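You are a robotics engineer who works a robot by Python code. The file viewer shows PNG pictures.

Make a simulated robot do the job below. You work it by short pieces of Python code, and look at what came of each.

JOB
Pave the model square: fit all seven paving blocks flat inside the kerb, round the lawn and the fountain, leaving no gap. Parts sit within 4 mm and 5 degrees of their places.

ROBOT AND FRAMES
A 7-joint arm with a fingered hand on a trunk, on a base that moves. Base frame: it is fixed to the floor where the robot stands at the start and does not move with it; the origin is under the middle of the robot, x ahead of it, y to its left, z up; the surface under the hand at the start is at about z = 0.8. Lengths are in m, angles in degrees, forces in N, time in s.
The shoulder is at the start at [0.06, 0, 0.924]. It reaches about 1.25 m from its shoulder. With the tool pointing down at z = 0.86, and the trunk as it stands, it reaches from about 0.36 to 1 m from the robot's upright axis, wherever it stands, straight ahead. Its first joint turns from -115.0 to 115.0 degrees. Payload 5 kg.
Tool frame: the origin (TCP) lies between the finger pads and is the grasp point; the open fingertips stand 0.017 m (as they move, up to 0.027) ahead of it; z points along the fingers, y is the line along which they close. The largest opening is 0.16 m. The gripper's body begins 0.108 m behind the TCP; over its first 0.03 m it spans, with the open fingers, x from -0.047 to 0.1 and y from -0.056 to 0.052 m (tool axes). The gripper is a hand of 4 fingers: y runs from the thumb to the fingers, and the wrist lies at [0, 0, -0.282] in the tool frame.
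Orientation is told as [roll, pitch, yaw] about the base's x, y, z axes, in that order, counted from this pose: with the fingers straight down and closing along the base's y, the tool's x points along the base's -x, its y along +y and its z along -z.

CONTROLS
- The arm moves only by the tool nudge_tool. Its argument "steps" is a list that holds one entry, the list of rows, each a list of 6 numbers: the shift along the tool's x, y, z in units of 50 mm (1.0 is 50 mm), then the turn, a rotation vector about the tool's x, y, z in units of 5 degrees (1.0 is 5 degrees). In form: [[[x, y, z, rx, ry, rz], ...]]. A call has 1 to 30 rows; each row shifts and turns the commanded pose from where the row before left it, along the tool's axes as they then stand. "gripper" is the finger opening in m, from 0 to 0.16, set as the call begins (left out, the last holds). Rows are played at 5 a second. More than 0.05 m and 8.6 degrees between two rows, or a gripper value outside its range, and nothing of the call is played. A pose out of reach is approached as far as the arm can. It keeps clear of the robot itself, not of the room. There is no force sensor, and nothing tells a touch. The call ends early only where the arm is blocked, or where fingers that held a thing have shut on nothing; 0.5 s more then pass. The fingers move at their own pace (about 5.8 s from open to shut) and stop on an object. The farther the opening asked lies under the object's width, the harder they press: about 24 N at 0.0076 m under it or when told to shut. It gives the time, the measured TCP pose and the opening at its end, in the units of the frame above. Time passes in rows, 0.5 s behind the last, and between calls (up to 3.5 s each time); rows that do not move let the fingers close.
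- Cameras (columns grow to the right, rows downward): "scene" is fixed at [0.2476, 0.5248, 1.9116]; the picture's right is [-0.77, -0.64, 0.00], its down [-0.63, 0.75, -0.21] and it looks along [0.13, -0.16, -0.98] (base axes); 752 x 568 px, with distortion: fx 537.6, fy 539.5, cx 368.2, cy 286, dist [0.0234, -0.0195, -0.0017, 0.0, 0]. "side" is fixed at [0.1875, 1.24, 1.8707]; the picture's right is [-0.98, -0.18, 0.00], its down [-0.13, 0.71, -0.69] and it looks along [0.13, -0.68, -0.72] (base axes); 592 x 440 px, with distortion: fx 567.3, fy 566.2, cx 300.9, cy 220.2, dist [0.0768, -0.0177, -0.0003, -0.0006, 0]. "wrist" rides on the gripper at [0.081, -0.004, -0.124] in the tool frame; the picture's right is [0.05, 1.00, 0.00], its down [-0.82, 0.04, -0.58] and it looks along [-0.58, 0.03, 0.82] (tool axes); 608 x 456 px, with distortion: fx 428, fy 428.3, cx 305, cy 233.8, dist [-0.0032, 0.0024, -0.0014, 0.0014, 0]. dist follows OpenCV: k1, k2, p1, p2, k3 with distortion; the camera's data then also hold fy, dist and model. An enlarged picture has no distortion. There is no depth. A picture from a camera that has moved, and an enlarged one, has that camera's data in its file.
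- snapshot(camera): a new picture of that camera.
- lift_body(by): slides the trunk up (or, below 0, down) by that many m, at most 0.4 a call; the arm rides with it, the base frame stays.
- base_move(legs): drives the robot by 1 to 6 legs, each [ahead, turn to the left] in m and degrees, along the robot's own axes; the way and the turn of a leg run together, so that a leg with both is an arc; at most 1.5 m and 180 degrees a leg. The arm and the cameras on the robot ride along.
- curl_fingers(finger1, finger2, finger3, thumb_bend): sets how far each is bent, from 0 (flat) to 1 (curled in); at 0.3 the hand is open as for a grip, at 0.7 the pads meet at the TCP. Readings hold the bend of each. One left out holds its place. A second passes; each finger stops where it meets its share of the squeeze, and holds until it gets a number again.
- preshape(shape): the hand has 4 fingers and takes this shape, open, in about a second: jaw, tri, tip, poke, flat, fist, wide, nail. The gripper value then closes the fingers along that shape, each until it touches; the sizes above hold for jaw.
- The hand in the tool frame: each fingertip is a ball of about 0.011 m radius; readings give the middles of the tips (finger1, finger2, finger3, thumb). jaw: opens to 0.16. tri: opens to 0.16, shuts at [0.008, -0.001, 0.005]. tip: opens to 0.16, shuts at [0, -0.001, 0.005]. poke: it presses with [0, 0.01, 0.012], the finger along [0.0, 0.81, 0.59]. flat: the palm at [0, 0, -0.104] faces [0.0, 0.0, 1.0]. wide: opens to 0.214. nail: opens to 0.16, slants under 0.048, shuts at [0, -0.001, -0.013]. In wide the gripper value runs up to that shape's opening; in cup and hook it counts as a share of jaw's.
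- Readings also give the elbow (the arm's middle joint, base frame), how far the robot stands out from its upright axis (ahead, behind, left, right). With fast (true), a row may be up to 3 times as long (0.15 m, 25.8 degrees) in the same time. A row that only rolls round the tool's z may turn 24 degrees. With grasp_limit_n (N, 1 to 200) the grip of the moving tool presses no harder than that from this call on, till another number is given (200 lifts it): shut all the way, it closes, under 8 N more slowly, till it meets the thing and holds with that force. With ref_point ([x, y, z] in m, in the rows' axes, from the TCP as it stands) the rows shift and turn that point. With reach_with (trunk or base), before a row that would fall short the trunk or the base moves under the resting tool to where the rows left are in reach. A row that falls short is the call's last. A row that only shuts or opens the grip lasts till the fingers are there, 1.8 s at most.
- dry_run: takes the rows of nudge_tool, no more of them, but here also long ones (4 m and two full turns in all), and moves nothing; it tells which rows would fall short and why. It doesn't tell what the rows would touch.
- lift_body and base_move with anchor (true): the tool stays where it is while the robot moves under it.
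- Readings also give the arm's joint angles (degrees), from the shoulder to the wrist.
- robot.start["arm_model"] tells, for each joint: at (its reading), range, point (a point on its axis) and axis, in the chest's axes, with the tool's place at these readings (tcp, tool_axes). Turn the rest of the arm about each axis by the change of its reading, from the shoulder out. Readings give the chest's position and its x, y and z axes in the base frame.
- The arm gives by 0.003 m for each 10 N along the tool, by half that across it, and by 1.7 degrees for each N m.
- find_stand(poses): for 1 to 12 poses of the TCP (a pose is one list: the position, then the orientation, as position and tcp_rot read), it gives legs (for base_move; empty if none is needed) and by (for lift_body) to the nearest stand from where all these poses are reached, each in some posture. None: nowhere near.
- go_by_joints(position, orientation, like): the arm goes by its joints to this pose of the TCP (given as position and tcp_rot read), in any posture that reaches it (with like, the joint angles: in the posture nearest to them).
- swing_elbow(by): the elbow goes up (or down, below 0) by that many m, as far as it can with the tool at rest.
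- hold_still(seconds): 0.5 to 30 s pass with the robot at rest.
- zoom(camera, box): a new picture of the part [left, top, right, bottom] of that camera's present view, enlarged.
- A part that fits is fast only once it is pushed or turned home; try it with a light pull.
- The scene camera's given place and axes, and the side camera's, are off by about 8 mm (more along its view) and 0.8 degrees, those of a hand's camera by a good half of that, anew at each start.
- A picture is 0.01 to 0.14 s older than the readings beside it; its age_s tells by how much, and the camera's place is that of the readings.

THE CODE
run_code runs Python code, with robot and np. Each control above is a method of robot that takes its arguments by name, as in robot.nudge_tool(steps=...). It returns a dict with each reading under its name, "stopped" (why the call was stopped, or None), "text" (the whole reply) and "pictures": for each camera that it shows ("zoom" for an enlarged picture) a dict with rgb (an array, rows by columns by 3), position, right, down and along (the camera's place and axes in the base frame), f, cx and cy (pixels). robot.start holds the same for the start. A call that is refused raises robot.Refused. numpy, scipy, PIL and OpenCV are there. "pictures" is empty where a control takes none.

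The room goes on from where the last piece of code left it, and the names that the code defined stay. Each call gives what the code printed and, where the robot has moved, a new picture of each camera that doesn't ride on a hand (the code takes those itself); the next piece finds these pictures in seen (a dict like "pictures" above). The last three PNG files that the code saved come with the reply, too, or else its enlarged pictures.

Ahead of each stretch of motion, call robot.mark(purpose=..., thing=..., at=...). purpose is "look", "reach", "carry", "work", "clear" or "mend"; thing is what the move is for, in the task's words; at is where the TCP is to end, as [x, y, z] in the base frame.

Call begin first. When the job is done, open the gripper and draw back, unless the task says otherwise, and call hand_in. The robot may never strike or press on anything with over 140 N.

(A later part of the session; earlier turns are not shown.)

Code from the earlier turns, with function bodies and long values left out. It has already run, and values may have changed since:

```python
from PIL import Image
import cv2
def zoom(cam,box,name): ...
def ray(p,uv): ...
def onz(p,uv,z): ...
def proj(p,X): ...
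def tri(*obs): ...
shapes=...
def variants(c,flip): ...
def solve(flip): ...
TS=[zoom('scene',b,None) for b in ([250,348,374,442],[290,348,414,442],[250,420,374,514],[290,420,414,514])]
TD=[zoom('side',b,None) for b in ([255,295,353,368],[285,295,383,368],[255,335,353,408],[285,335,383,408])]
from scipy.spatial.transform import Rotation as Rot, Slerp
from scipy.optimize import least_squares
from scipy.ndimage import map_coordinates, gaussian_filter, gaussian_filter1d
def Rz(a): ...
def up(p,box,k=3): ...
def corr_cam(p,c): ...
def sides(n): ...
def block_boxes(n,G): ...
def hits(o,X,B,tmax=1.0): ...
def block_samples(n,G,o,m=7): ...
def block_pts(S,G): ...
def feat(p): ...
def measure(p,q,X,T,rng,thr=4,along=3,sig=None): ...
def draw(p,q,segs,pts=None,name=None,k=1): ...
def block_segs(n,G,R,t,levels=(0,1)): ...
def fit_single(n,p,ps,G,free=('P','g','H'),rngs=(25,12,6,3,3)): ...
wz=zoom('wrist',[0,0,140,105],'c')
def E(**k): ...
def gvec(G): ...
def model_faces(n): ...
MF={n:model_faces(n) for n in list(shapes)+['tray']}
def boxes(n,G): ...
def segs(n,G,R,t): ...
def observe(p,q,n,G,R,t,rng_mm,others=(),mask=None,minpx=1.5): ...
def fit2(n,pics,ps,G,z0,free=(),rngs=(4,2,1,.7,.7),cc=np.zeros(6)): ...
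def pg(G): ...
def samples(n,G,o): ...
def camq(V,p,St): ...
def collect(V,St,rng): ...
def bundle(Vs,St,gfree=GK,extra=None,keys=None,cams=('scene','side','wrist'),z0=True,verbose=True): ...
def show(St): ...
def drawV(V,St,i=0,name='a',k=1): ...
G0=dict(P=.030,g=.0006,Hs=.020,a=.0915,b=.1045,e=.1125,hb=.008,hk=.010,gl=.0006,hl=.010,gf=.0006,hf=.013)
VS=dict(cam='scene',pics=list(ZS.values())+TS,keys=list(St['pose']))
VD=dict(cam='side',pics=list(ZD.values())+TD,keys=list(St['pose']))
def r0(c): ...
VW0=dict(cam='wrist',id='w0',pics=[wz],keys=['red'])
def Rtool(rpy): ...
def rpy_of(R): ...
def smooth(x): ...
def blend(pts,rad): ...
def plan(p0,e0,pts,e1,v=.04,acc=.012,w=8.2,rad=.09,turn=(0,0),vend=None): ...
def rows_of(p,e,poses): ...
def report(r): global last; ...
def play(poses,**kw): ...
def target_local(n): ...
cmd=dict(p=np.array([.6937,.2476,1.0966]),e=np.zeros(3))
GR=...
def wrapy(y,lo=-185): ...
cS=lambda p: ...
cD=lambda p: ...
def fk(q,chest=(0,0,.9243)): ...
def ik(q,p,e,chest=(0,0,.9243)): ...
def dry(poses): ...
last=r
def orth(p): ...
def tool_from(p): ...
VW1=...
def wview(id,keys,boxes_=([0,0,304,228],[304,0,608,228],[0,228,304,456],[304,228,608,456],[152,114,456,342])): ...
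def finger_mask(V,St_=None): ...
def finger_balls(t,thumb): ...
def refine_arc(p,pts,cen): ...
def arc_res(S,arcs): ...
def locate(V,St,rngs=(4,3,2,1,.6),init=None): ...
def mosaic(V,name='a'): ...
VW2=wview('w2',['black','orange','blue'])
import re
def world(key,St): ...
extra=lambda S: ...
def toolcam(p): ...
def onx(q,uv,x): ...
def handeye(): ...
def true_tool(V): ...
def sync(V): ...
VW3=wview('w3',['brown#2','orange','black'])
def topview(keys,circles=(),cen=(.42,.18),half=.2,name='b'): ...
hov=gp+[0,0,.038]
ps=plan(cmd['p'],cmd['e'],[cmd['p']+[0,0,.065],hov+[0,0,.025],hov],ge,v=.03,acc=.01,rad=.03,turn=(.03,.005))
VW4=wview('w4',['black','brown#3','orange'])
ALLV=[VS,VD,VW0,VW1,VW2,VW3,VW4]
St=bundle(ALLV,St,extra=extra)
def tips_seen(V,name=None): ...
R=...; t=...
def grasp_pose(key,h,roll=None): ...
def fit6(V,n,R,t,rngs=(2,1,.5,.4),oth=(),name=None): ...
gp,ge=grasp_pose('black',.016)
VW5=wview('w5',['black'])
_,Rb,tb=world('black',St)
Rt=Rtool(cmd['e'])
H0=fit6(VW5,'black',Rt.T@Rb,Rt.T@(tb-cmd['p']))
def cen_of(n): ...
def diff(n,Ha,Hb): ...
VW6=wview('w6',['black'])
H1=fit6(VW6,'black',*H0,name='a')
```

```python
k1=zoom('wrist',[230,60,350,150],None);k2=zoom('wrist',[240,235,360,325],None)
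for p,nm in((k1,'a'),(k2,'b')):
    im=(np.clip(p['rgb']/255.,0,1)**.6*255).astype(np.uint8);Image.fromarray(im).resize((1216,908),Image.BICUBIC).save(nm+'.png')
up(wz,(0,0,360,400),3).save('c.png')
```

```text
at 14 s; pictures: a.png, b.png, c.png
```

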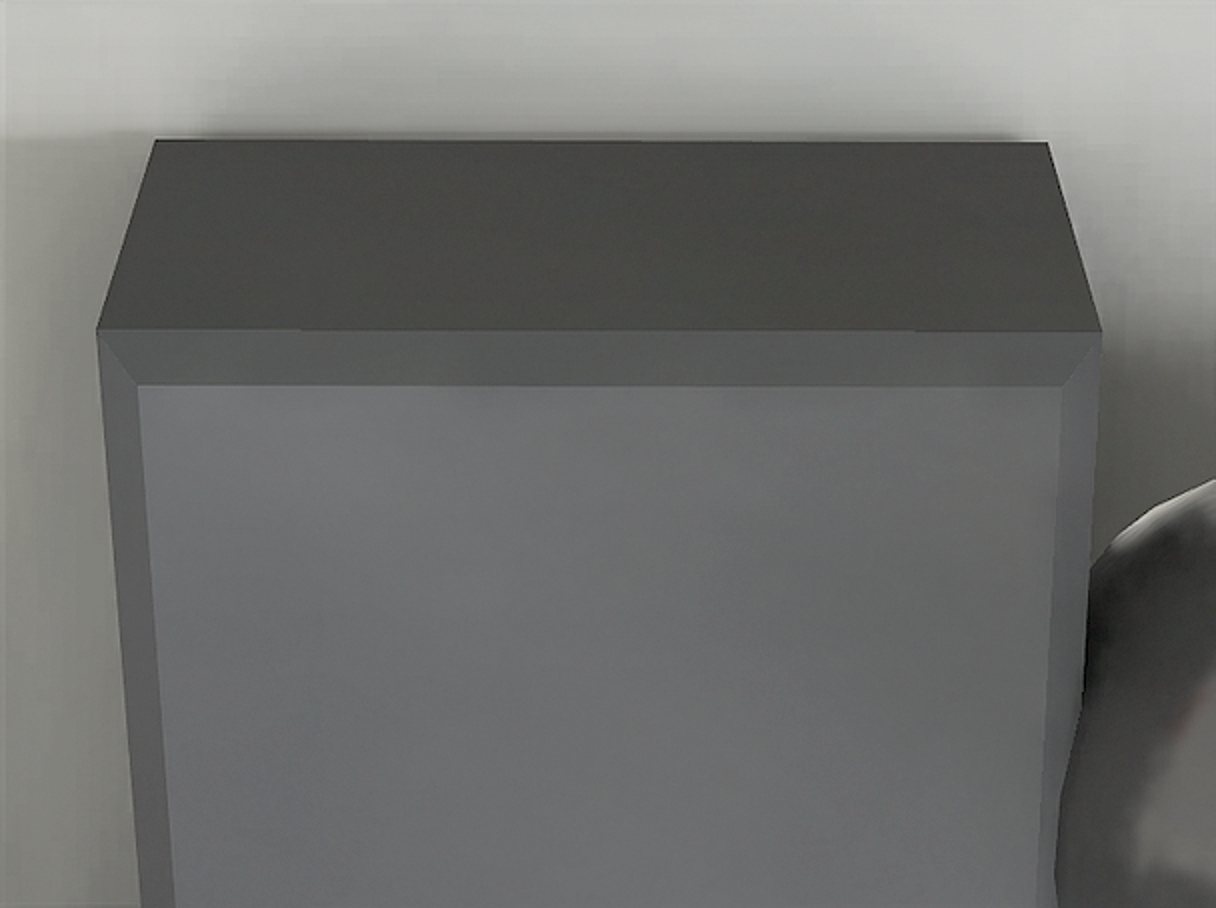

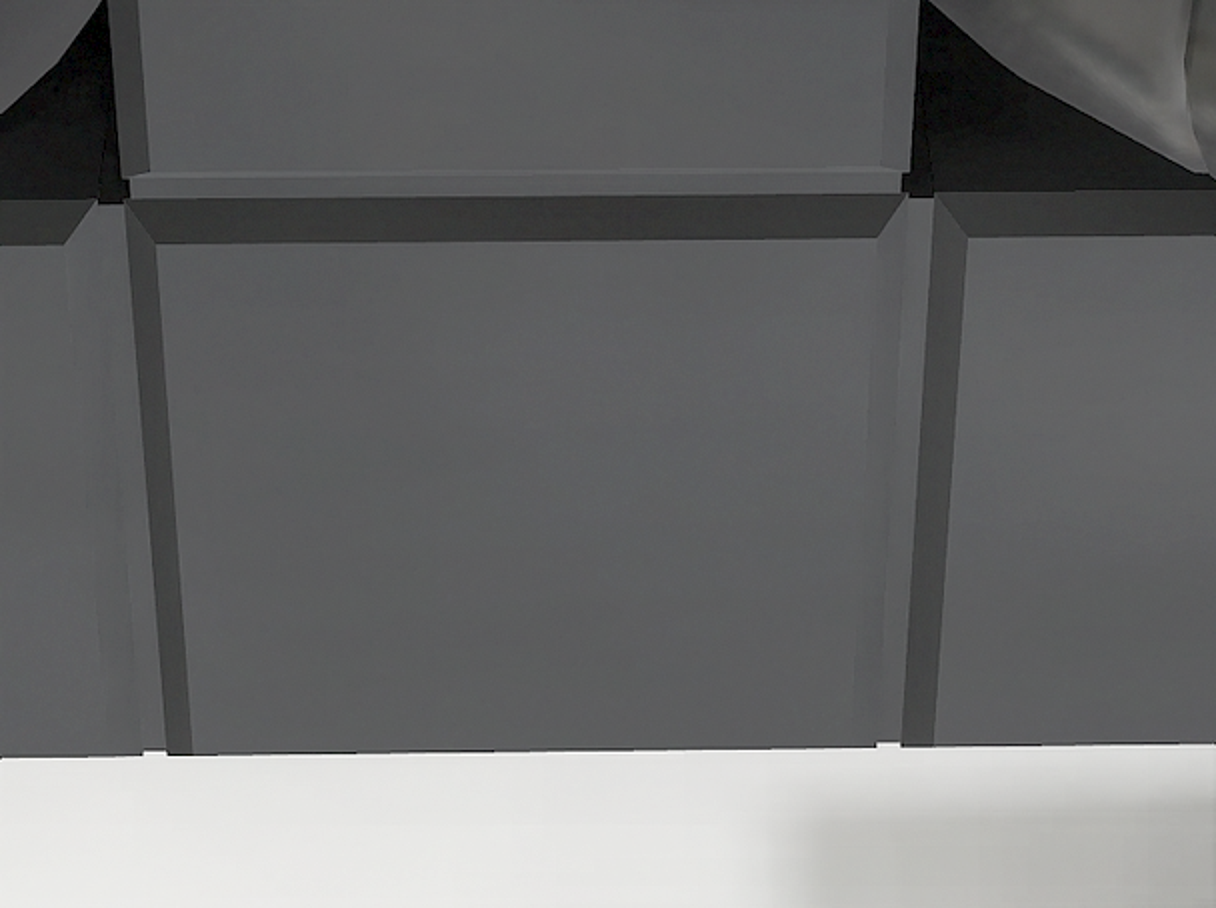

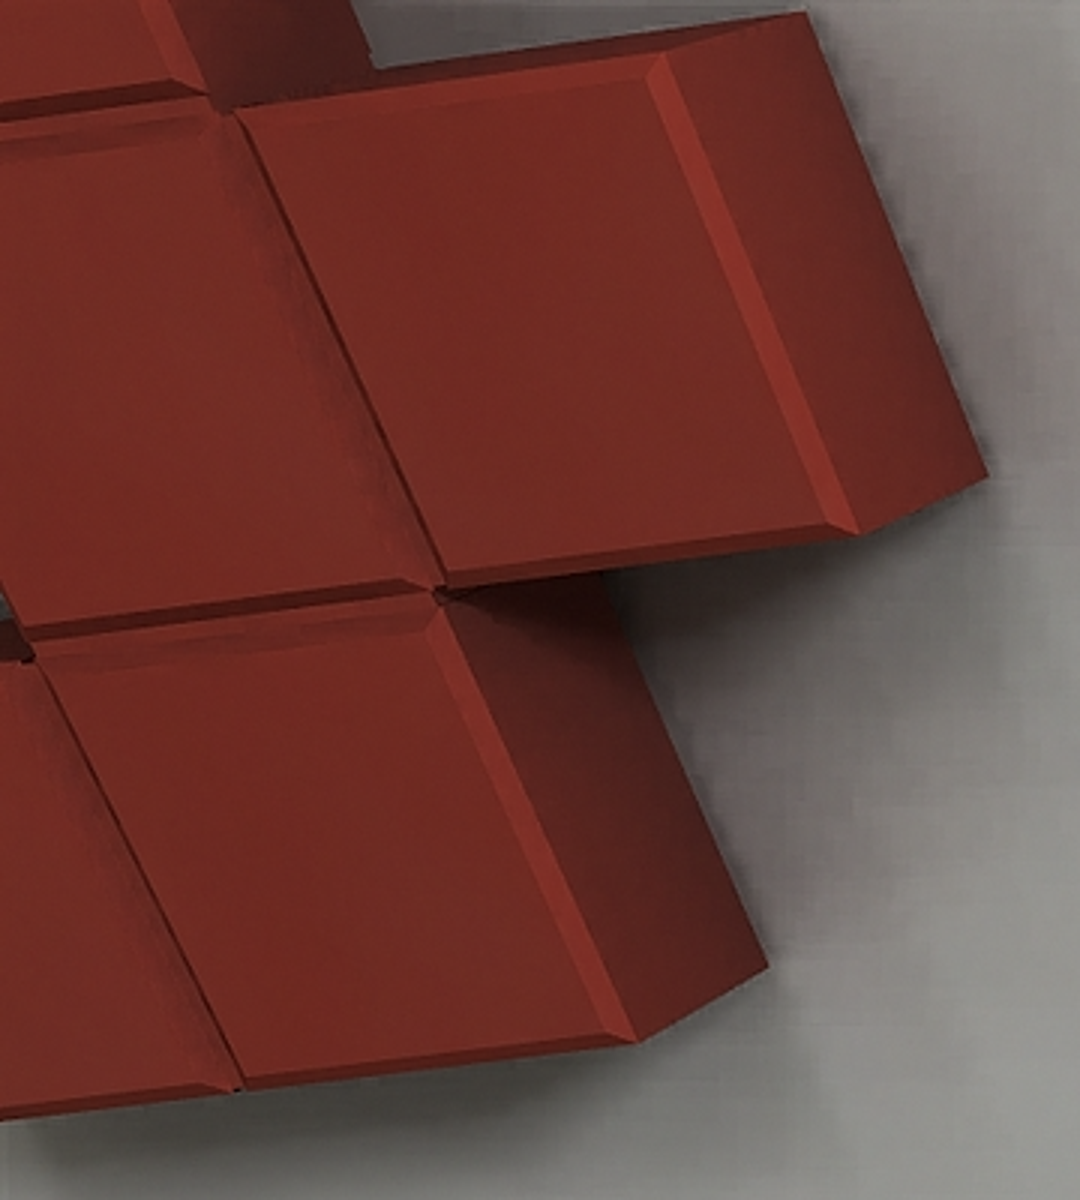

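```python
# hand-picked corners: (picture, px at 2x, cell row, col, sx, sy, level)
PK=[(k1,(156,140),0,1,-1,1,0),(k1,(1048,143),0,1,1,1,0),(k1,(97,329),0,1,-1,1,1),(k1,(1102,332),0,1,1,1,1),(k1,(137,386),0,1,-1,1,2),(k1,(1062,387),0,1,1,1,2),
(k2,(126,199),2,1,-1,1,1),(k2,(907,193),2,1,1,1,1),(k2,(157,244),2,1,-1,1,2),(k2,(876,238),2,1,1,1,2),(k2,(166,755),2,1,-1,-1,1),(k2,(877,748),2,1,1,-1,1),
(k2,(98,200),2,0,1,1,1),(k2,(934,193),2,2,-1,1,1),(k2,(968,238),2,2,-1,1,2),(k2,(64,245),2,0,1,1,2)]
def res(x):
    R=H1[0]@Rot.from_rotvec(x[3:6]).as_matrix();t=H1[1]+x[:3];g,Hs,c,cz=x[6:];o=[]
    for p,uv,r,cc_,sx,sy,l in PK:
        h=.015-g-(c if l==2 else 0);X=np.array([cc_*.03+sx*h,-r*.03+sy*h,(0,Hs,Hs+cz)[l]])
        o+=list(proj(toolcam(p),R@X+t)[0]-(np.array(uv)/2-.5))
    return np.array(o)
r=least_squares(res,[0]*6+[.0005,.02,.0013,.0013],x_scale=.001);print(r.x[6:]*1000,r.fun.round(1))
Hm=(H1[0]@Rot.from_rotvec(r.x[3:6]).as_matrix(),H1[1]+r.x[:3]);Hn=(Rt.T@Rb,Rt.T@(tb-cmd['p']));diff('black',Hn,Hm)
lib=r'''
CH=.0013;CZ=.0013
def creases(n,G,step=.003):
    """X, tangent, outward normal, level (0 foot, 1 shoulder, 2 top), outer flag"""
    out=[]
    def add(a,b,nv,z0,z1,outer,ch=True):
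        L=np.linalg.norm(b-a);t=(b-a)/L
        for s in np.linspace(.0035,L-.0035,max(3,int(L/step)-1)):
            x=a+t*s
            if outer: out.append(np.r_[x+[0,0,z0],t,nv,0,1])
            out.append(np.r_[x+[0,0,z1],t,nv,1,outer])
            if ch: out.append(np.r_[x-nv*CH+[0,0,z1+CZ],t,nv,2,outer])
    if n=='tray':
        gv=gvec(G)
        for p0,p1,nv,z0,z1,cnt in MF[n]: add(np.r_[p0@gv,0],np.r_[p1@gv,0],nv,z0@gv,z1@gv,1,z0.any())
    else:
        cs=set(shapes[n]);h=G['P']/2-G['g']
        for r,c in cs:
            for dr,dc in((0,1),(0,-1),(1,0),(-1,0)):
                nv=np.array([dc,-dr,0.]);t=np.array([dr,dc,0.]);m=np.array([c,-r,0])*G['P']+nv*h
                add(m-t*h,m+t*h,nv,0,G['Hs'],int((r+dr,c+dc) not in cs))
    return np.array(out)
def visible(n,G,C,o):
    X,N,lv=C[:,:3],C[:,6:9],C[:,9];D=o-X;f=(D*N).sum(1);dz=D[:,2]
    ok=np.where(lv==0,f>.02*dz,np.where(lv==1,-f<dz*CH/CZ,True))
    ok&=~((lv==2)&(-f>.72*dz)&(-f<dz))
    return ok&~hits(o,X+N*.0003+[0,0,.0003],boxes(n,G),1)
def candidates(p,q,X,T,rng,thr,K=8):
    u=proj(q,X);t=proj(q,X+T*.001)-u;al=np.clip(np.linalg.norm(t,axis=1),1.5,8);t/=np.linalg.norm(t,axis=1)[:,None];nn=np.c_[t[:,1],-t[:,0]]
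    F=feat(p);s=np.arange(-rng,rng+.01,.5);prof=0
    for a in np.linspace(-1.3,1.3,7):
        pts=u[:,None]+nn[:,None]*s[None,:,None]+(t*al[:,None])[:,None]*a
        prof=prof+np.stack([map_coordinates(F[...,k],[pts[...,1],pts[...,0]],order=1,mode='nearest') for k in range(3)],-1)/7
    g=np.linalg.norm(gaussian_filter1d(prof,1,axis=1,order=1),axis=2)*2
    from scipy.ndimage import maximum_filter1d,minimum_filter1d
    a,b,c=g[:,:-2],g[:,1:-1],g[:,2:]
    pk=(b>a)&(b>=c)&(b>.3*maximum_filter1d(b,15,axis=1))&(b-minimum_filter1d(b,11,axis=1)>thr)
    d=s[1:-1]+.5*np.clip(.5*(a-c)/(a-2*b+c-1e-9),-1,1)
    i=np.argsort(-(b*pk),axis=1)[:,:K];ar=np.arange(len(u))[:,None]
    return u,nn,np.where(pk[ar,i],d[ar,i],1e3),b[ar,i]
def fitm(items,n,R,t,sig=(1.5,1.5,1.5,1.5,1.5,1.5),oth=(),starts=60,thr=1.2,rng=4,name=None,G=None,quiet=False,sub=None):
    """items: (picture, camera, mask). Many-hypothesis crease fit. sig: mm and degrees in the model's axes"""
    G=G or St['G'];C=creases(n,G);cen=np.r_[C[:,:2].mean(0),0];sig=np.array(sig,float)+1e-6;rs=np.random.RandomState(0)
    if sub is not None: C=C[sub(C)]
    R0,t0=R,t
    def ap(x):
        R2=R0@Rot.from_rotvec(np.radians(x[3:])).as_matrix();return R2,t0+R0@cen-R2@cen+R0@x[:3]/1000
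    x=np.zeros(6)
    for rnd in range(2):
        R,t=ap(x);Js=[];Ds=[];Ws=[];Ss=[];keep=[]
        for p,q,mask in items:
            ok=visible(n,G,C,R.T@(q['position']-t));X=C[:,:3]@R.T+t;z=(X-q['position'])@q['along'];u=proj(q,X);h,w=p['rgb'].shape[:2]
            ok&=(z>.03)&(u[:,0]>6)&(u[:,0]<w-7)&(u[:,1]>6)&(u[:,1]<h-7)
            for m,Rm,tm in oth:
                B=boxes(m,G).copy();B[:,1,2]+=.0005
                ok&=~hits(Rm.T@(q['position']-tm),(X-tm)@Rm+[0,0,.0008]*(C[:,9:10]==0),B,.998)
            if mask is not None: ok&=mask(q,X)
            if ok.sum()<3: continue
            sc=q['f']/z[ok]/1000
            u,nn,d,b=candidates(p,q,X[ok],C[ok,3:6]@R.T,max(5,(rng if rnd==0 else 1.2)*np.median(sc)),thr)
            J=[]
            for k in range(6):
                R2,t2=ap(x+np.eye(6)[k]*.1);J.append(((proj(q,C[ok,:3]@R2.T+t2)-u)*nn).sum(1)/sc/.1)
            Js.append(np.array(J).T);Ds.append(d/sc[:,None]);Ws.append(b/(b+3));Ss.append(np.hypot(.05,.3/sc));keep.append((p,q,u,nn,sc,C[ok]))
        J=np.vstack(Js);D=np.vstack(Ds)+(J@x)[:,None];W=np.vstack(Ws);S=np.concatenate(Ss);ar=np.arange(len(J));best=[]
        for k in range(starts if rnd==0 else 1):
            y=x+(rs.randn(6)*sig*.8 if k else 0)
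            for s in((.6,.45,.3,.2,.15,.1,0,0) if rnd==0 else(.15,.1,0,0,0)):
                E_=D-(J@y)[:,None];i=abs(E_).argmin(1);e=E_[ar,i];ss=np.maximum(S,s);w=W[ar,i]/(1+(e/ss)**2/2)**2/ss**2*.2
                A=(J*w[:,None]).T@J+np.diag(1/sig**2);y=np.linalg.solve(A,(J*w[:,None]).T@np.where(abs(e)<20,D[ar,i],0))
            E_=D-(J@y)[:,None];i=abs(E_).argmin(1);e=E_[ar,i]
            best.append(((W[ar,i]*np.exp(-.5*(e/S)**2)).sum()-.5*((y/sig)**2).sum(),y,e,A,i))
        best.sort(key=lambda b:-b[0]);sc0,y,e,A,i=best[0]
        if rnd==0: alt=next((b[0]/sc0 for b in best if np.sqrt(np.mean((J@(b[1]-y))**2))>.3),0)
        xp=x;x=y
    R,t=ap(x)
    if not quiet: print('fit',n,'n',len(e),'inl',(abs(e)<2*S).mean().round(2),'rms',np.sqrt(np.mean(e[abs(e)<2*S]**2)).round(3),'alt',round(alt,2),'moved',x.round(2),'sd',np.sqrt(np.diag(np.linalg.inv(A))).round(2))
    fitm.last=(np.vstack([k[5] for k in keep]),e,J,keep,D[ar,i]-J@xp,S)
    if name:
        p,q,u,nn,sc,Ck=keep[-1];m=len(u);im=draw(p,q,[],None,None,2)
        for uv,ee,ss in zip(proj(q,Ck[:,:3]@R.T+t),e[-m:],S[-m:]):
            cv2.circle(im,tuple((((uv+.5)*2-.5)*16).round().astype(int).tolist()),24,(0,255,0) if abs(ee)<2*ss else(255,0,255),-1,cv2.LINE_AA,4)
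        Image.fromarray(im).save(name+'.png')
    return R,t
def witems(V): m=finger_mask(V);return [(p,toolcam(p),m) for p in V['pics']]
'''
open('lib6.py','w').write(lib);exec(lib)
H0=fitm(witems(VW5),'black',*Hn,name='a');diff('black',Hn,H0)
H1=fitm(witems(VW6),'black',*H0,name='b');diff('black',H0,H1);diff('black',Hm,H1)
```

```text
[ 0.4999 19.5847  1.201   1.1982] [ 0.1 -0.1 -0.1  0.2 -0.2  0.4 -0.   0.3  0.4 -0.4 -0.1  0.2 -1.  -0.2  0.5 -0.2 -0.4  0.1  0.3  0.2  0.8  0.5 -0.2 -0.  -0.6 -0.6  0.5 -0.3  0.1 -0.1 -0.2
 -0. ]
  shift in tool frame mm [-0.12  0.35  0.02] turn [-0.5   0.21 -2.34]
fit black n 516 inl 0.79 rms 0.064 alt 0.81 moved [ 0.01  0.08 -1.01  0.03 -0.41 -0.12] sd [0.03 0.08 0.09 0.08 0.07 0.03]
  shift in tool frame mm [ 0.08 -0.02  1.01] turn [-0.41  0.03  0.12]
fit black n 436 inl 0.81 rms 0.067 alt 0.92 moved [ 0.24  0.08  1.14  0.27 -0.03  2.42] sd [0.03 0.11 0.12 0.1  0.09 0.04]
  shift in tool frame mm [ 0.08  0.29 -1.13] turn [-0.03  0.34 -2.41]
  shift in tool frame mm [ 0.28 -0.08 -0.13] turn [0.06 0.17 0.04]
at 14 s; pictures: a.png, b.png
```

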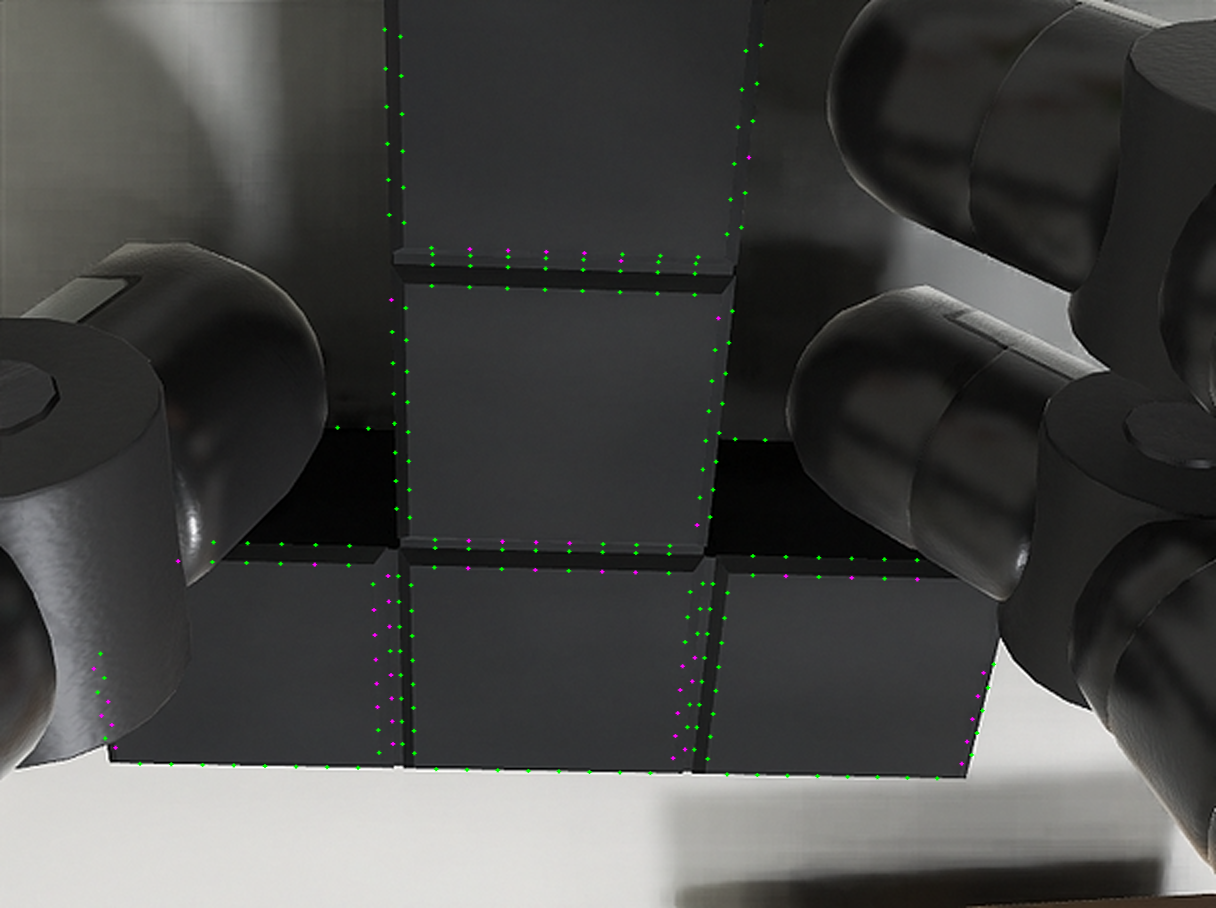

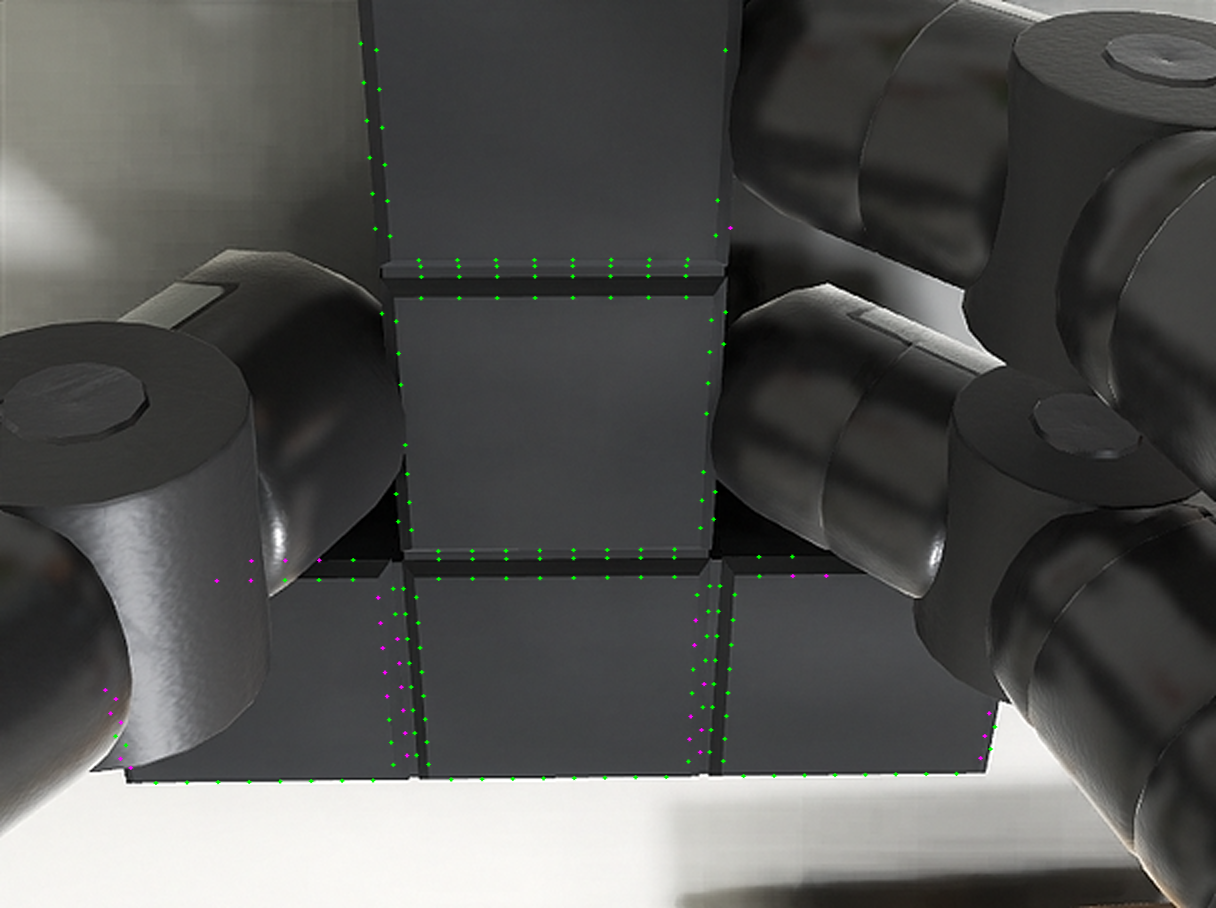

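```python
CH=CZ=.0012
St['G'].update(P=.03,g=.0005,Hs=.0196,hb=.0092,hk=.0096,gl=.0005,gf=.0005);G0.update(St['G'])
def world(key,St):
    n=re.split('[@#]',key)[0];ps=St['pose'][key]
    return n,Rz(ps[2]),np.array([ps[0],ps[1],St['z0']+(St['G']['hb']-CZ if '@' in key else -CZ if n=='tray' else 0)])
MF['tray']=[(a,b,nv,z0,z1 if z0.any() else E(hb=1,P=-.04),cnt) for a,b,nv,z0,z1,cnt in MF['tray']]
_boxes=boxes
def boxes(n,G):
    B=_boxes(n,G)
    if n=='tray': B[0,1,2]=G['hb']-.0018
    return B
def finger_balls(t,thumb):
    sg=-1 if thumb else 1;y=abs(t[1])
    a=np.radians(np.interp(y,[.011,.05,.091,.125],[28,16,0,-20] if thumb else[48,31,8,-35]))
    j2=t+.026*np.array([0,sg*np.sin(a),-np.cos(a)]);b=np.radians(np.interp(y,[.011,.05,.091,.125],[38,22,0,-37] if thumb else[35,17,-5,-37]))
    j1=j2+.038*np.array([0,sg*np.sin(b),-np.cos(b)]);j0=np.array([t[0],sg*.04,-.105]);k=.002*thumb
    return [(t+(j2-t)*s,.0122+.003*s) for s in(0,.33,.66)]+[(j2+(j1-j2)*s,.018+k) for s in(0,.33,.66)]+[(j1+(j0-j1)*s,.021+k) for s in(0,.33,.66,1)]
H0=fitm(witems(VW5),'black',*Hn);H1=fitm(witems(VW6),'black',*H1);diff('black',Hn,H0);diff('black',H0,H1);diff('black',Hm,H1)
OFF={n:np.zeros(3) for n in shapes}
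def place_pose(n,H,h,off=None):
    """tool pose that holds block n level, h above the floor at its place; off: mm, mm, degrees about its middle"""
    off=OFF[n] if off is None else off
    tl,k=target_local(n);_,Rt,tt=world('tray',St);c=cen_of(n)
    Rb=Rt@Rz(k+off[2]);tb=Rt@(tl*.03+Rz(k)@c+[off[0]/1000,off[1]/1000,St['G']['hb']+h])+tt-Rb@c
    R=Rb@H[0].T;e=rpy_of(R);e[2]=wrapy(e[2]);return tb-R@H[1],e
pp,pe=place_pose('black',H1,.021);print(pp,pe)
robot.mark(purpose='carry',thing='black paving block',at=(pp-[0,0,.021]).tolist())
ps=plan(cmd['p'],cmd['e'],[np.r_[cmd['p'][:2],.9],np.r_[pp[:2],.9],pp],pe,rad=.05,turn=(.03,.02))
dry(ps);play(ps)
VW7=wview('w7',['tray']);H2=fitm(witems(VW7),'black',*H1,name='a');diff('black',H1,H2)
```

```text
fit black n 478 inl 0.85 rms 0.03 alt 0.78 moved [ 0.    0.02 -1.04  0.   -0.4  -0.11] sd [0.03 0.07 0.08 0.07 0.08 0.03]
fit black n 377 inl 0.88 rms 0.034 alt 0.8 moved [-0.01 -0.15 -0.11 -0.07  0.    0.01] sd [0.04 0.08 0.09 0.08 0.1  0.03]
  shift in tool frame mm [ 0.02 -0.03  1.04] turn [-0.4   0.    0.11]
  shift in tool frame mm [-0.01  0.3  -1.04] turn [-0.03  0.3  -2.42]
  shift in tool frame mm [ 0.13 -0.08 -0.02] turn [0.06 0.1  0.02]
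[0.2483 0.6577 0.8513] [  1.5908  -0.239  102.5874]
every row is in reach
rows 20 t 18.1 stopped None pos [0.2494, 0.6591, 0.8501] rot [1.4, -0.2, 102.4] | minus cmd mm [ 1.1  1.4 -1.2] [-0.19  0.04 -0.19] width 0.0232
  tips [[0.0295, 0.0225, 0.0067], [0.0001, 0.0227, 0.007], [-0.0294, 0.1243, -0.0146], [0.0004, -0.0244, 0.0036]] bend [0.64, 0.64, 0.02, 0.64] joints [-27.0, 33.2, 28.6, 90.5, -15.9, 61.2, -112.8] chest [-0.0766, -0.0135, 0.9237]
tool by camera [0.2503 0.6589 0.8512] [  1.47  -0.17 102.3 ] minus cmd [ 2.09  1.15 -0.1 ] [-0.12  0.07 -0.29]
fit black n 395 inl 0.14 rms 0.06 alt 0.98 moved [ 0.14  0.39 -0.3   0.37 -0.04  0.13] sd [0.21 0.38 0.36 0.44 0.5  0.18]
  shift in tool frame mm [0.4  0.11 0.3 ] turn [-0.03  0.38 -0.12]
at 18 s; pictures: scene, side, w.png, a.png
```

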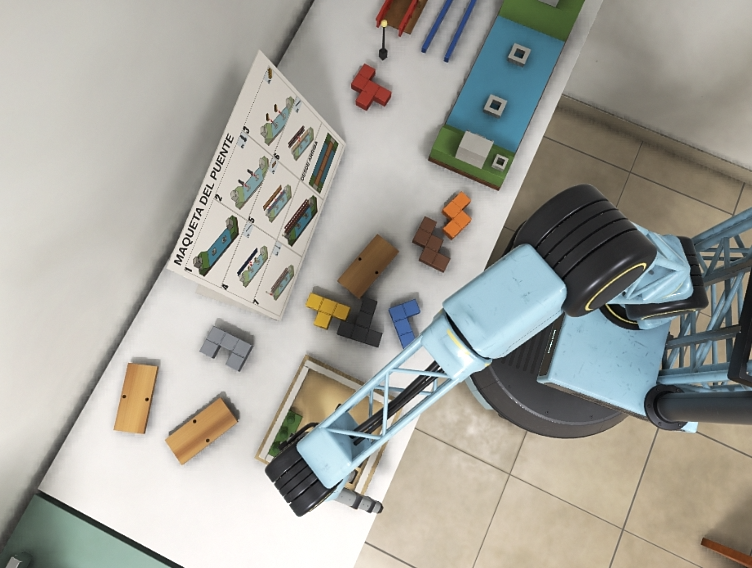

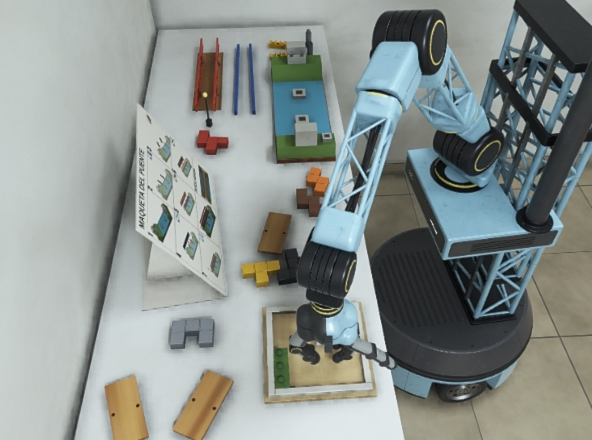

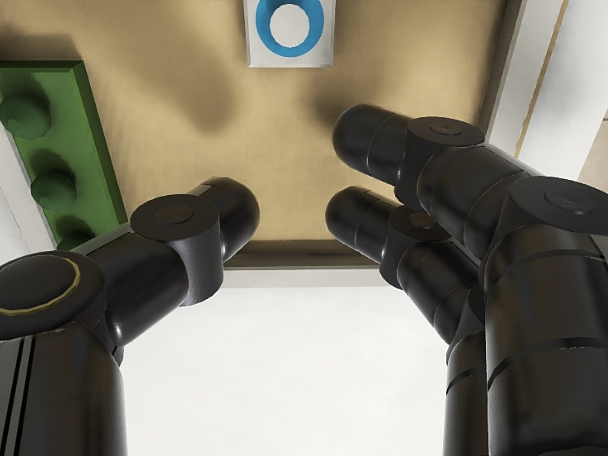

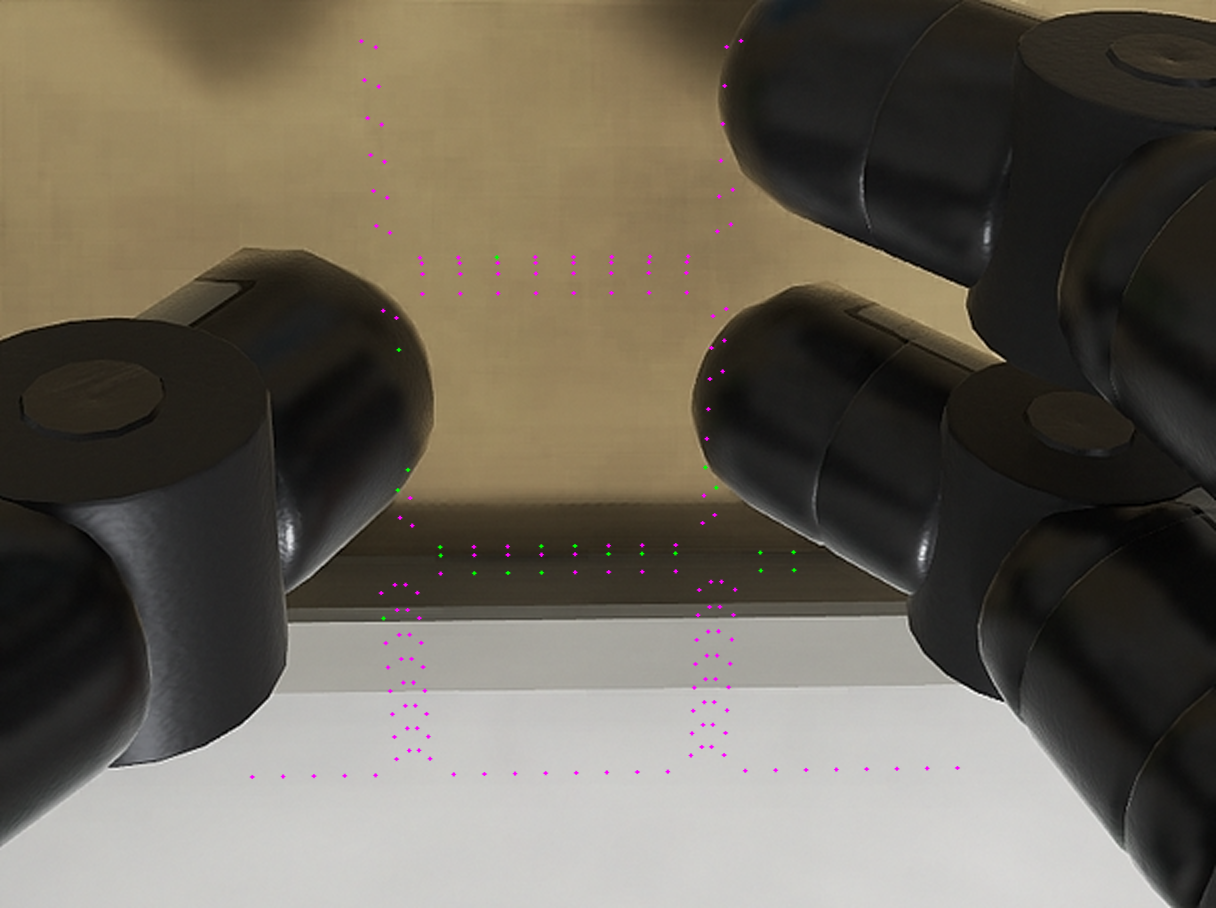

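```python
s7=zoom('scene',[298,272,422,366],'b');d7=zoom('side',[228,228,326,301],'c')
Rt=Rtool(cmd['e']);_,R,t=world('tray',St)
VW7['pics']=VW7['pics'][:4]+[zoom('wrist',[220,0,370,112],None)]
Ht=fitm(witems(VW7),'tray',Rt.T@R,Rt.T@(t-cmd['p']),sig=(2,2,1.5,.3,.3,.4))
C,e,J,keep,_,S=fitm.last
def crease_report():
    C,e,J,keep,_,S=fitm.last;gr={}
    for c,ee,j in zip(C,e,J):
        k=(tuple(c[6:8].astype(int).tolist()),round(float(c[:3]@c[6:9])*1000,1),round(float(c[2])*1000,1));jn=j[:3]@c[6:9]
        gr.setdefault(k,[]).append((ee/jn,j[2]/jn))
    for k,v in sorted(gr.items()):
        v=np.array(v);print(k,len(v),'out mm',np.percentile(v[:,0],[25,50,75]).round(2),'dz gain',v[:,1].mean().round(2))
crease_report()
def mos(V,models,name='a'):
    ims=[]
    for p in V['pics'][:4]:
        q=toolcam(p);im=(np.clip(p['rgb']/255.,0,1)**.75*255).astype(np.uint8)
        for n,R,t in models:
            C=creases(n,St['G']);C=C[visible(n,St['G'],C,R.T@(q['position']-t))];X=C[:,:3]@R.T+t
            ok=finger_mask(V)(q,X)&((X-q['position'])@q['along']>.03)
            for m,Rm,tm in models:
                if m!=n: ok&=~hits(Rm.T@(q['position']-tm),(X-tm)@Rm,boxes(m,St['G']),.998)
            for uv in proj(q,X[ok]): cv2.circle(im,tuple((uv*16).round().astype(int).tolist()),10,(0,255,0),-1,cv2.LINE_AA,4)
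        ims.append(im)
    Image.fromarray(np.vstack([np.hstack(ims[:2]),np.hstack(ims[2:])])).save(name+'.png')
mos(VW7,[('tray',*Ht)])
```

```text
fit tray n 346 inl 0.73 rms 0.04 alt 0.73 moved [ 0.33 -0.98  0.57 -0.25 -0.06  0.24] sd [0.02 0.03 0.05 0.04 0.03 0.03]
((-1, 0), -91.8, 20.0) 13 out mm [0.   0.01 0.02] dz gain -0.49
((-1, 0), -90.6, 9.2) 13 out mm [-0.03 -0.    0.05] dz gain -0.45
((-1, 0), -90.6, 18.8) 13 out mm [0.03 0.04 0.04] dz gain -0.48
((-1, 0), -1.7, 23.4) 12 out mm [-0.02 -0.    0.02] dz gain 0.09
((-1, 0), -0.5, 22.2) 12 out mm [0.   0.02 0.04] dz gain 0.1
((-1, 0), 104.2, 18.8) 7 out mm [0.06 0.07 0.1 ] dz gain 0.77
((-1, 0), 112.1, 8.0) 8 out mm [-0.   -0.    0.02] dz gain 0.77
((0, -1), -1.7, 23.4) 15 out mm [-0.04 -0.02  0.01] dz gain 0.25
((0, -1), -0.5, 22.2) 15 out mm [-0.02  0.01  0.01] dz gain 0.26
((0, -1), 104.2, 18.8) 23 out mm [-0.03 -0.01 -0.  ] dz gain 0.93
((0, 1), -91.8, 20.0) 18 out mm [-0.05 -0.03 -0.01] dz gain -0.85
((0, 1), -90.6, 9.2) 16 out mm [0.17 0.21 0.31] dz gain -0.79
((0, 1), -90.6, 18.8) 18 out mm [-0.04 -0.    0.02] dz gain -0.84
((0, 1), -1.7, 21.0) 7 out mm [-83.1   0.2   0.2] dz gain -0.27
((0, 1), -0.5, 9.2) 8 out mm [-0.01 -0.01 -0.01] dz gain -0.24
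((0, 1), -0.5, 19.8) 7 out mm [0.21 0.21 0.21] dz gain -0.26
((1, 0), -91.8, 20.0) 15 out mm [-0.01  0.01  0.01] dz gain -0.69
((1, 0), -61.7, 21.0) 18 out mm [-189.44    0.34    0.39] dz gain -0.5
((1, 0), -60.5, 9.2) 20 out mm [0.01 0.02 0.03] dz gain -0.46
((1, 0), -60.5, 19.8) 18 out mm [0.39 0.4  0.4 ] dz gain -0.49
((1, 0), 28.3, 23.4) 12 out mm [-0.07  0.01  0.02] dz gain 0.08
((1, 0), 29.5, 22.2) 12 out mm [-0.01  0.01  0.03] dz gain 0.09
((1, 0), 103.0, 20.0) 15 out mm [0.53 0.53 0.54] dz gain 0.56
((1, 0), 104.2, 18.8) 15 out mm [0.01 0.02 0.02] dz gain 0.57
((1, 0), 112.1, 8.0) 16 out mm [0.22 0.23 0.23] dz gain 0.58
at 18 s; pictures: b.png, c.png, a.png
```

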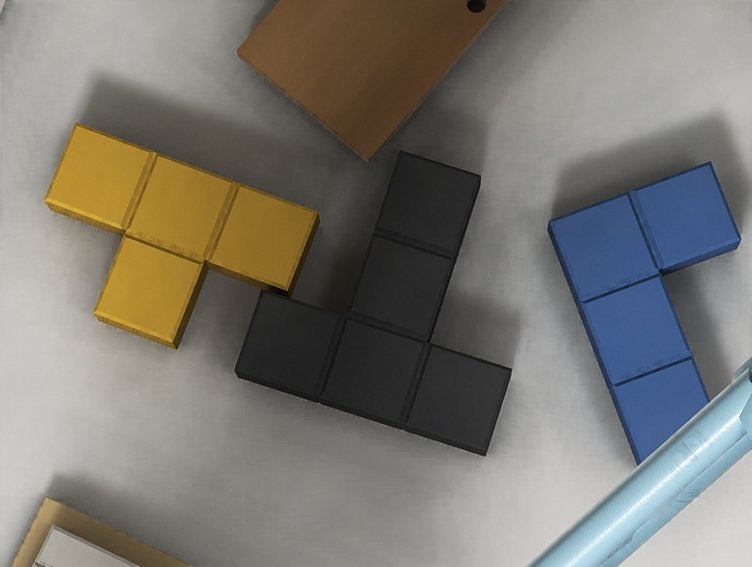

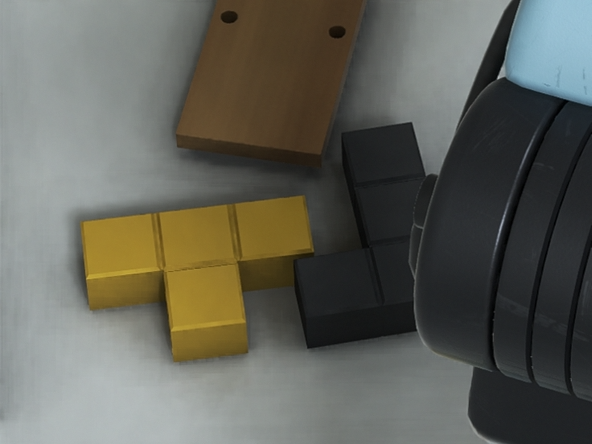

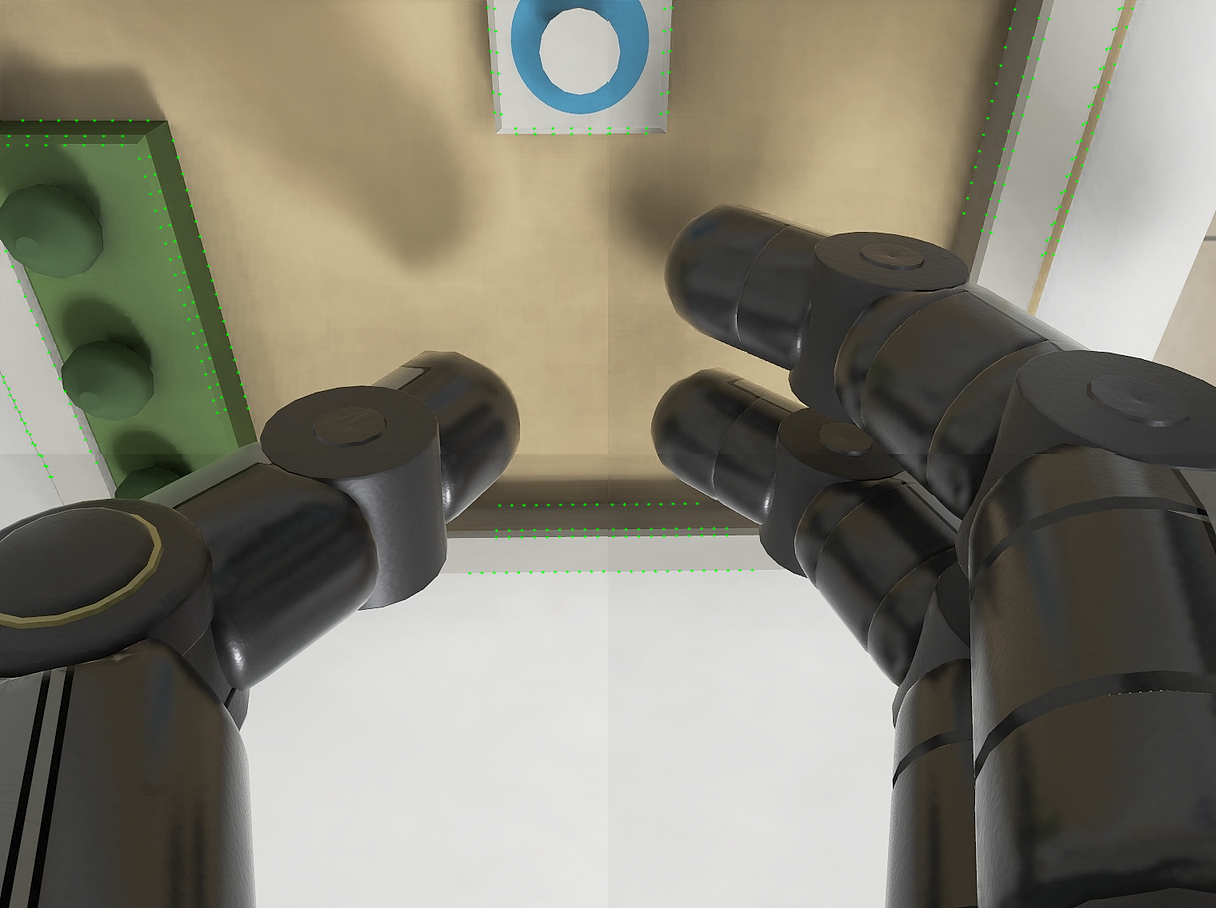

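```python
St['G'].update(a=.0905,b=.1041,e=.1122,hl=.0096,hf=.0136);G0.update(St['G'])
VW7['mask']=finger_mask(VW7);locate(VW7,St,(1.5,.7,.4))
Ht=fitm(witems(VW7),'tray',*Ht,sig=(.5,.5,.5,.2,.2,.2))
# seed this view from the crease fit
def seed_view(V,key,H):
    _,R,t=world(key,St);Rt=R@H[0].T;tt=t-Rt@H[1];Rc,oc=handeye();q=corr_cam(V['pics'][0],St['cam']['wrist']);R0=orth(q)
    St['view'][V['id']]=np.r_[R0.T@(tt+Rt@oc-q['position']),Rot.from_matrix(R0.T@Rt@Rc).as_rotvec()]
seed_view(VW7,'tray',Ht);ALLV.append(VW7)
for V in ALLV: collect(V,St,.4)
St=bundle(ALLV,St,gfree=[],extra=extra);show(St)
_,Rtr,ttr=world('tray',St);loc=lambda X:(Rtr.T@(X[0]-ttr)-[0,0,.008],X[1])
print('pillar top',loc(tri((cS(TS[1]),(302.5,474.5)),(cD(TD[1]),(228,247.5)))))
qw=camq(VW7,VW7['pics'][0],St)
print('bush tip',loc(tri((qw,(27,247)),(cD(TD[2]),(146.5,95)))),loc(tri((qw,(84,398)),(cD(TD[2]),(150.5,174.5)))),'bush mid',loc(tri((qw,(107,379)),(cD(TD[2]),(151,186)))))
q=cS(s7);X=np.array([onz(q,u,St['z0']+.0208)[:2] for u in[(428,204),(400,288),(291,345),(373,371),(457,399)]]);L=np.array([(c,-r) for r,c in shapes['black']])*.03
s,t=np.linalg.lstsq(np.c_[L[:,0]+1j*L[:,1],np.ones(5)],X[:,0]+1j*X[:,1],rcond=None)[0]
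St['pose']['black#2']=np.array([t.real,t.imag,np.degrees(np.angle(s))])
def refit(key,items,sig=(1.2,1.2,.05,.05,.05,1),name=None,**k):
    n,R,t=world(key,St);R,t=fitm(items,n,R,t,sig=sig,name=name,**k);St['pose'][key]=np.r_[t[:2],np.degrees(np.arctan2(R[1,0],R[0,0]))];print(key,St['pose'][key])
refit('black#2',[(s7,cS(s7),None)],name='a')
St['pose']['yellow#2']=St['pose']['yellow'].copy();refit('yellow#2',[(d7,cD(d7),None),(s7,cS(s7),None)])
St['pose']['blue#2']=St['pose']['blue'].copy();refit('blue#2',[(s7,cS(s7),None)])
s8=zoom('scene',[380,185,504,279],None);St['pose']['brown#4']=St['pose']['brown#3'].copy();refit('brown#4',[(s8,cS(s8),None)],sig=(2.5,2.5,.05,.05,.05,2),name='b',starts=200,rng=6)
```

```text
locate w7 [-0.83  0.38 -0.45] [0.543 0.558 0.236] med 0.033 97
fit tray n 362 inl 0.88 rms 0.057 alt 0.68 moved [ 0.03  0.11  0.18 -0.08  0.05  0.06] sd [0.02 0.03 0.04 0.04 0.03 0.03]
median |r| mm {'scene': 0.046, 'side': 0.074, 'w0': 0.015, 'w1': 0.055, 'w2': 0.017, 'w3': 0.022, 'w4': 0.022, 'w7': 0.035}
z0 0.8014 +-mm 0.68
{'P': 30.0, 'g': 0.5, 'Hs': 19.6, 'a': 90.5, 'b': 104.1, 'e': 112.2, 'hb': 9.2, 'hk': 9.6, 'gl': 0.5, 'hl': 9.6, 'gf': 0.5, 'hf': 13.6}
scene [ 0.39  2.36 -0.91] [ 0.319 -0.448 -0.096]
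side [-1.7   1.16 -4.08] [-0.374 -0.236 -0.153]
wrist [ 4.12 -1.44 -1.34] [-0.103 -0.056  0.047]
 view w2 [0.17 0.9  0.3 ] [-0.122  0.041  0.054]
 view w1 [ 0.07 -0.1   0.42] [ 0.05  -0.033 -0.139]
 view w0 [0.09 0.34 0.27] [-0.137  0.097 -0.047]
 view w2a [ 7.08 -2.84 -2.37] [-0.202 -0.531  0.059]
 view w3 [ 0.28 -0.28 -0.35] [-0.003 -0.015  0.095]
 view w4 [ 0.63  0.03 -0.48] [0.008 0.046 0.067]
 view w7 [ 0.37 -0.66 -0.  ] [0.149 0.072 0.057]
red [   0.727    -0.0264 -170.5973]
grey [   0.5767    0.6273 -165.9787]
black [  0.5071   0.1312 174.1469]
brown [   0.3429    0.2126 -165.98  ]
orange [  0.3726   0.0774 174.6624]
blue [   0.3227    0.3537 -119.65  ]
yellow [   0.4694    0.4457 -162.5863]
tray [   0.2763    0.6189 -165.207 ]
brown#2 [   0.3792    0.1781 -164.9701]
brown#3 [   0.395     0.1646 -165.4117]
orange#3 [  0.3716   0.0764 174.6393]
pillar top (array([0.015 , 0.0151, 0.0245]), [0.0001, 0.0001])
bush tip (array([-0.0779, -0.0145,  0.0267]), [0.0002, 0.0002]) (array([-0.0783, -0.0443,  0.0265]), [0.0003, 0.0003]) bush mid (array([-0.0781, -0.0445,  0.0187]), [0.0001, 0.0001])
fit black n 368 inl 0.85 rms 0.04 alt 0.77 moved [-0.79  1.24 -0.    0.    0.01  0.06] sd [0.03 0.03 0.05 0.05 0.05 0.04]
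black#2 [   0.4057    0.3923 -157.6898]
fit yellow n 544 inl 0.88 rms 0.05 alt 0.7 moved [-0.06  0.86 -0.04 -0.01  0.    2.08] sd [0.02 0.03 0.04 0.05 0.05 0.04]
yellow#2 [   0.4697    0.446  -160.5021]
fit blue n 296 inl 0.75 rms 0.041 alt 0.81 moved [-0.01 -0.02 -0.   -0.    0.01  0.03] sd [0.03 0.03 0.05 0.05 0.05 0.05]
blue#2 [   0.3226    0.3537 -119.6184]
fit brown n 351 inl 0.83 rms 0.04 alt 0.77 moved [ 0.09 -3.2  -0.   -0.01 -0.   -1.59] sd [0.03 0.03 0.05 0.05 0.05 0.04]
brown#4 [   0.3933    0.1667 -167.0061]
at 18 s; pictures: a.png, b.png
```

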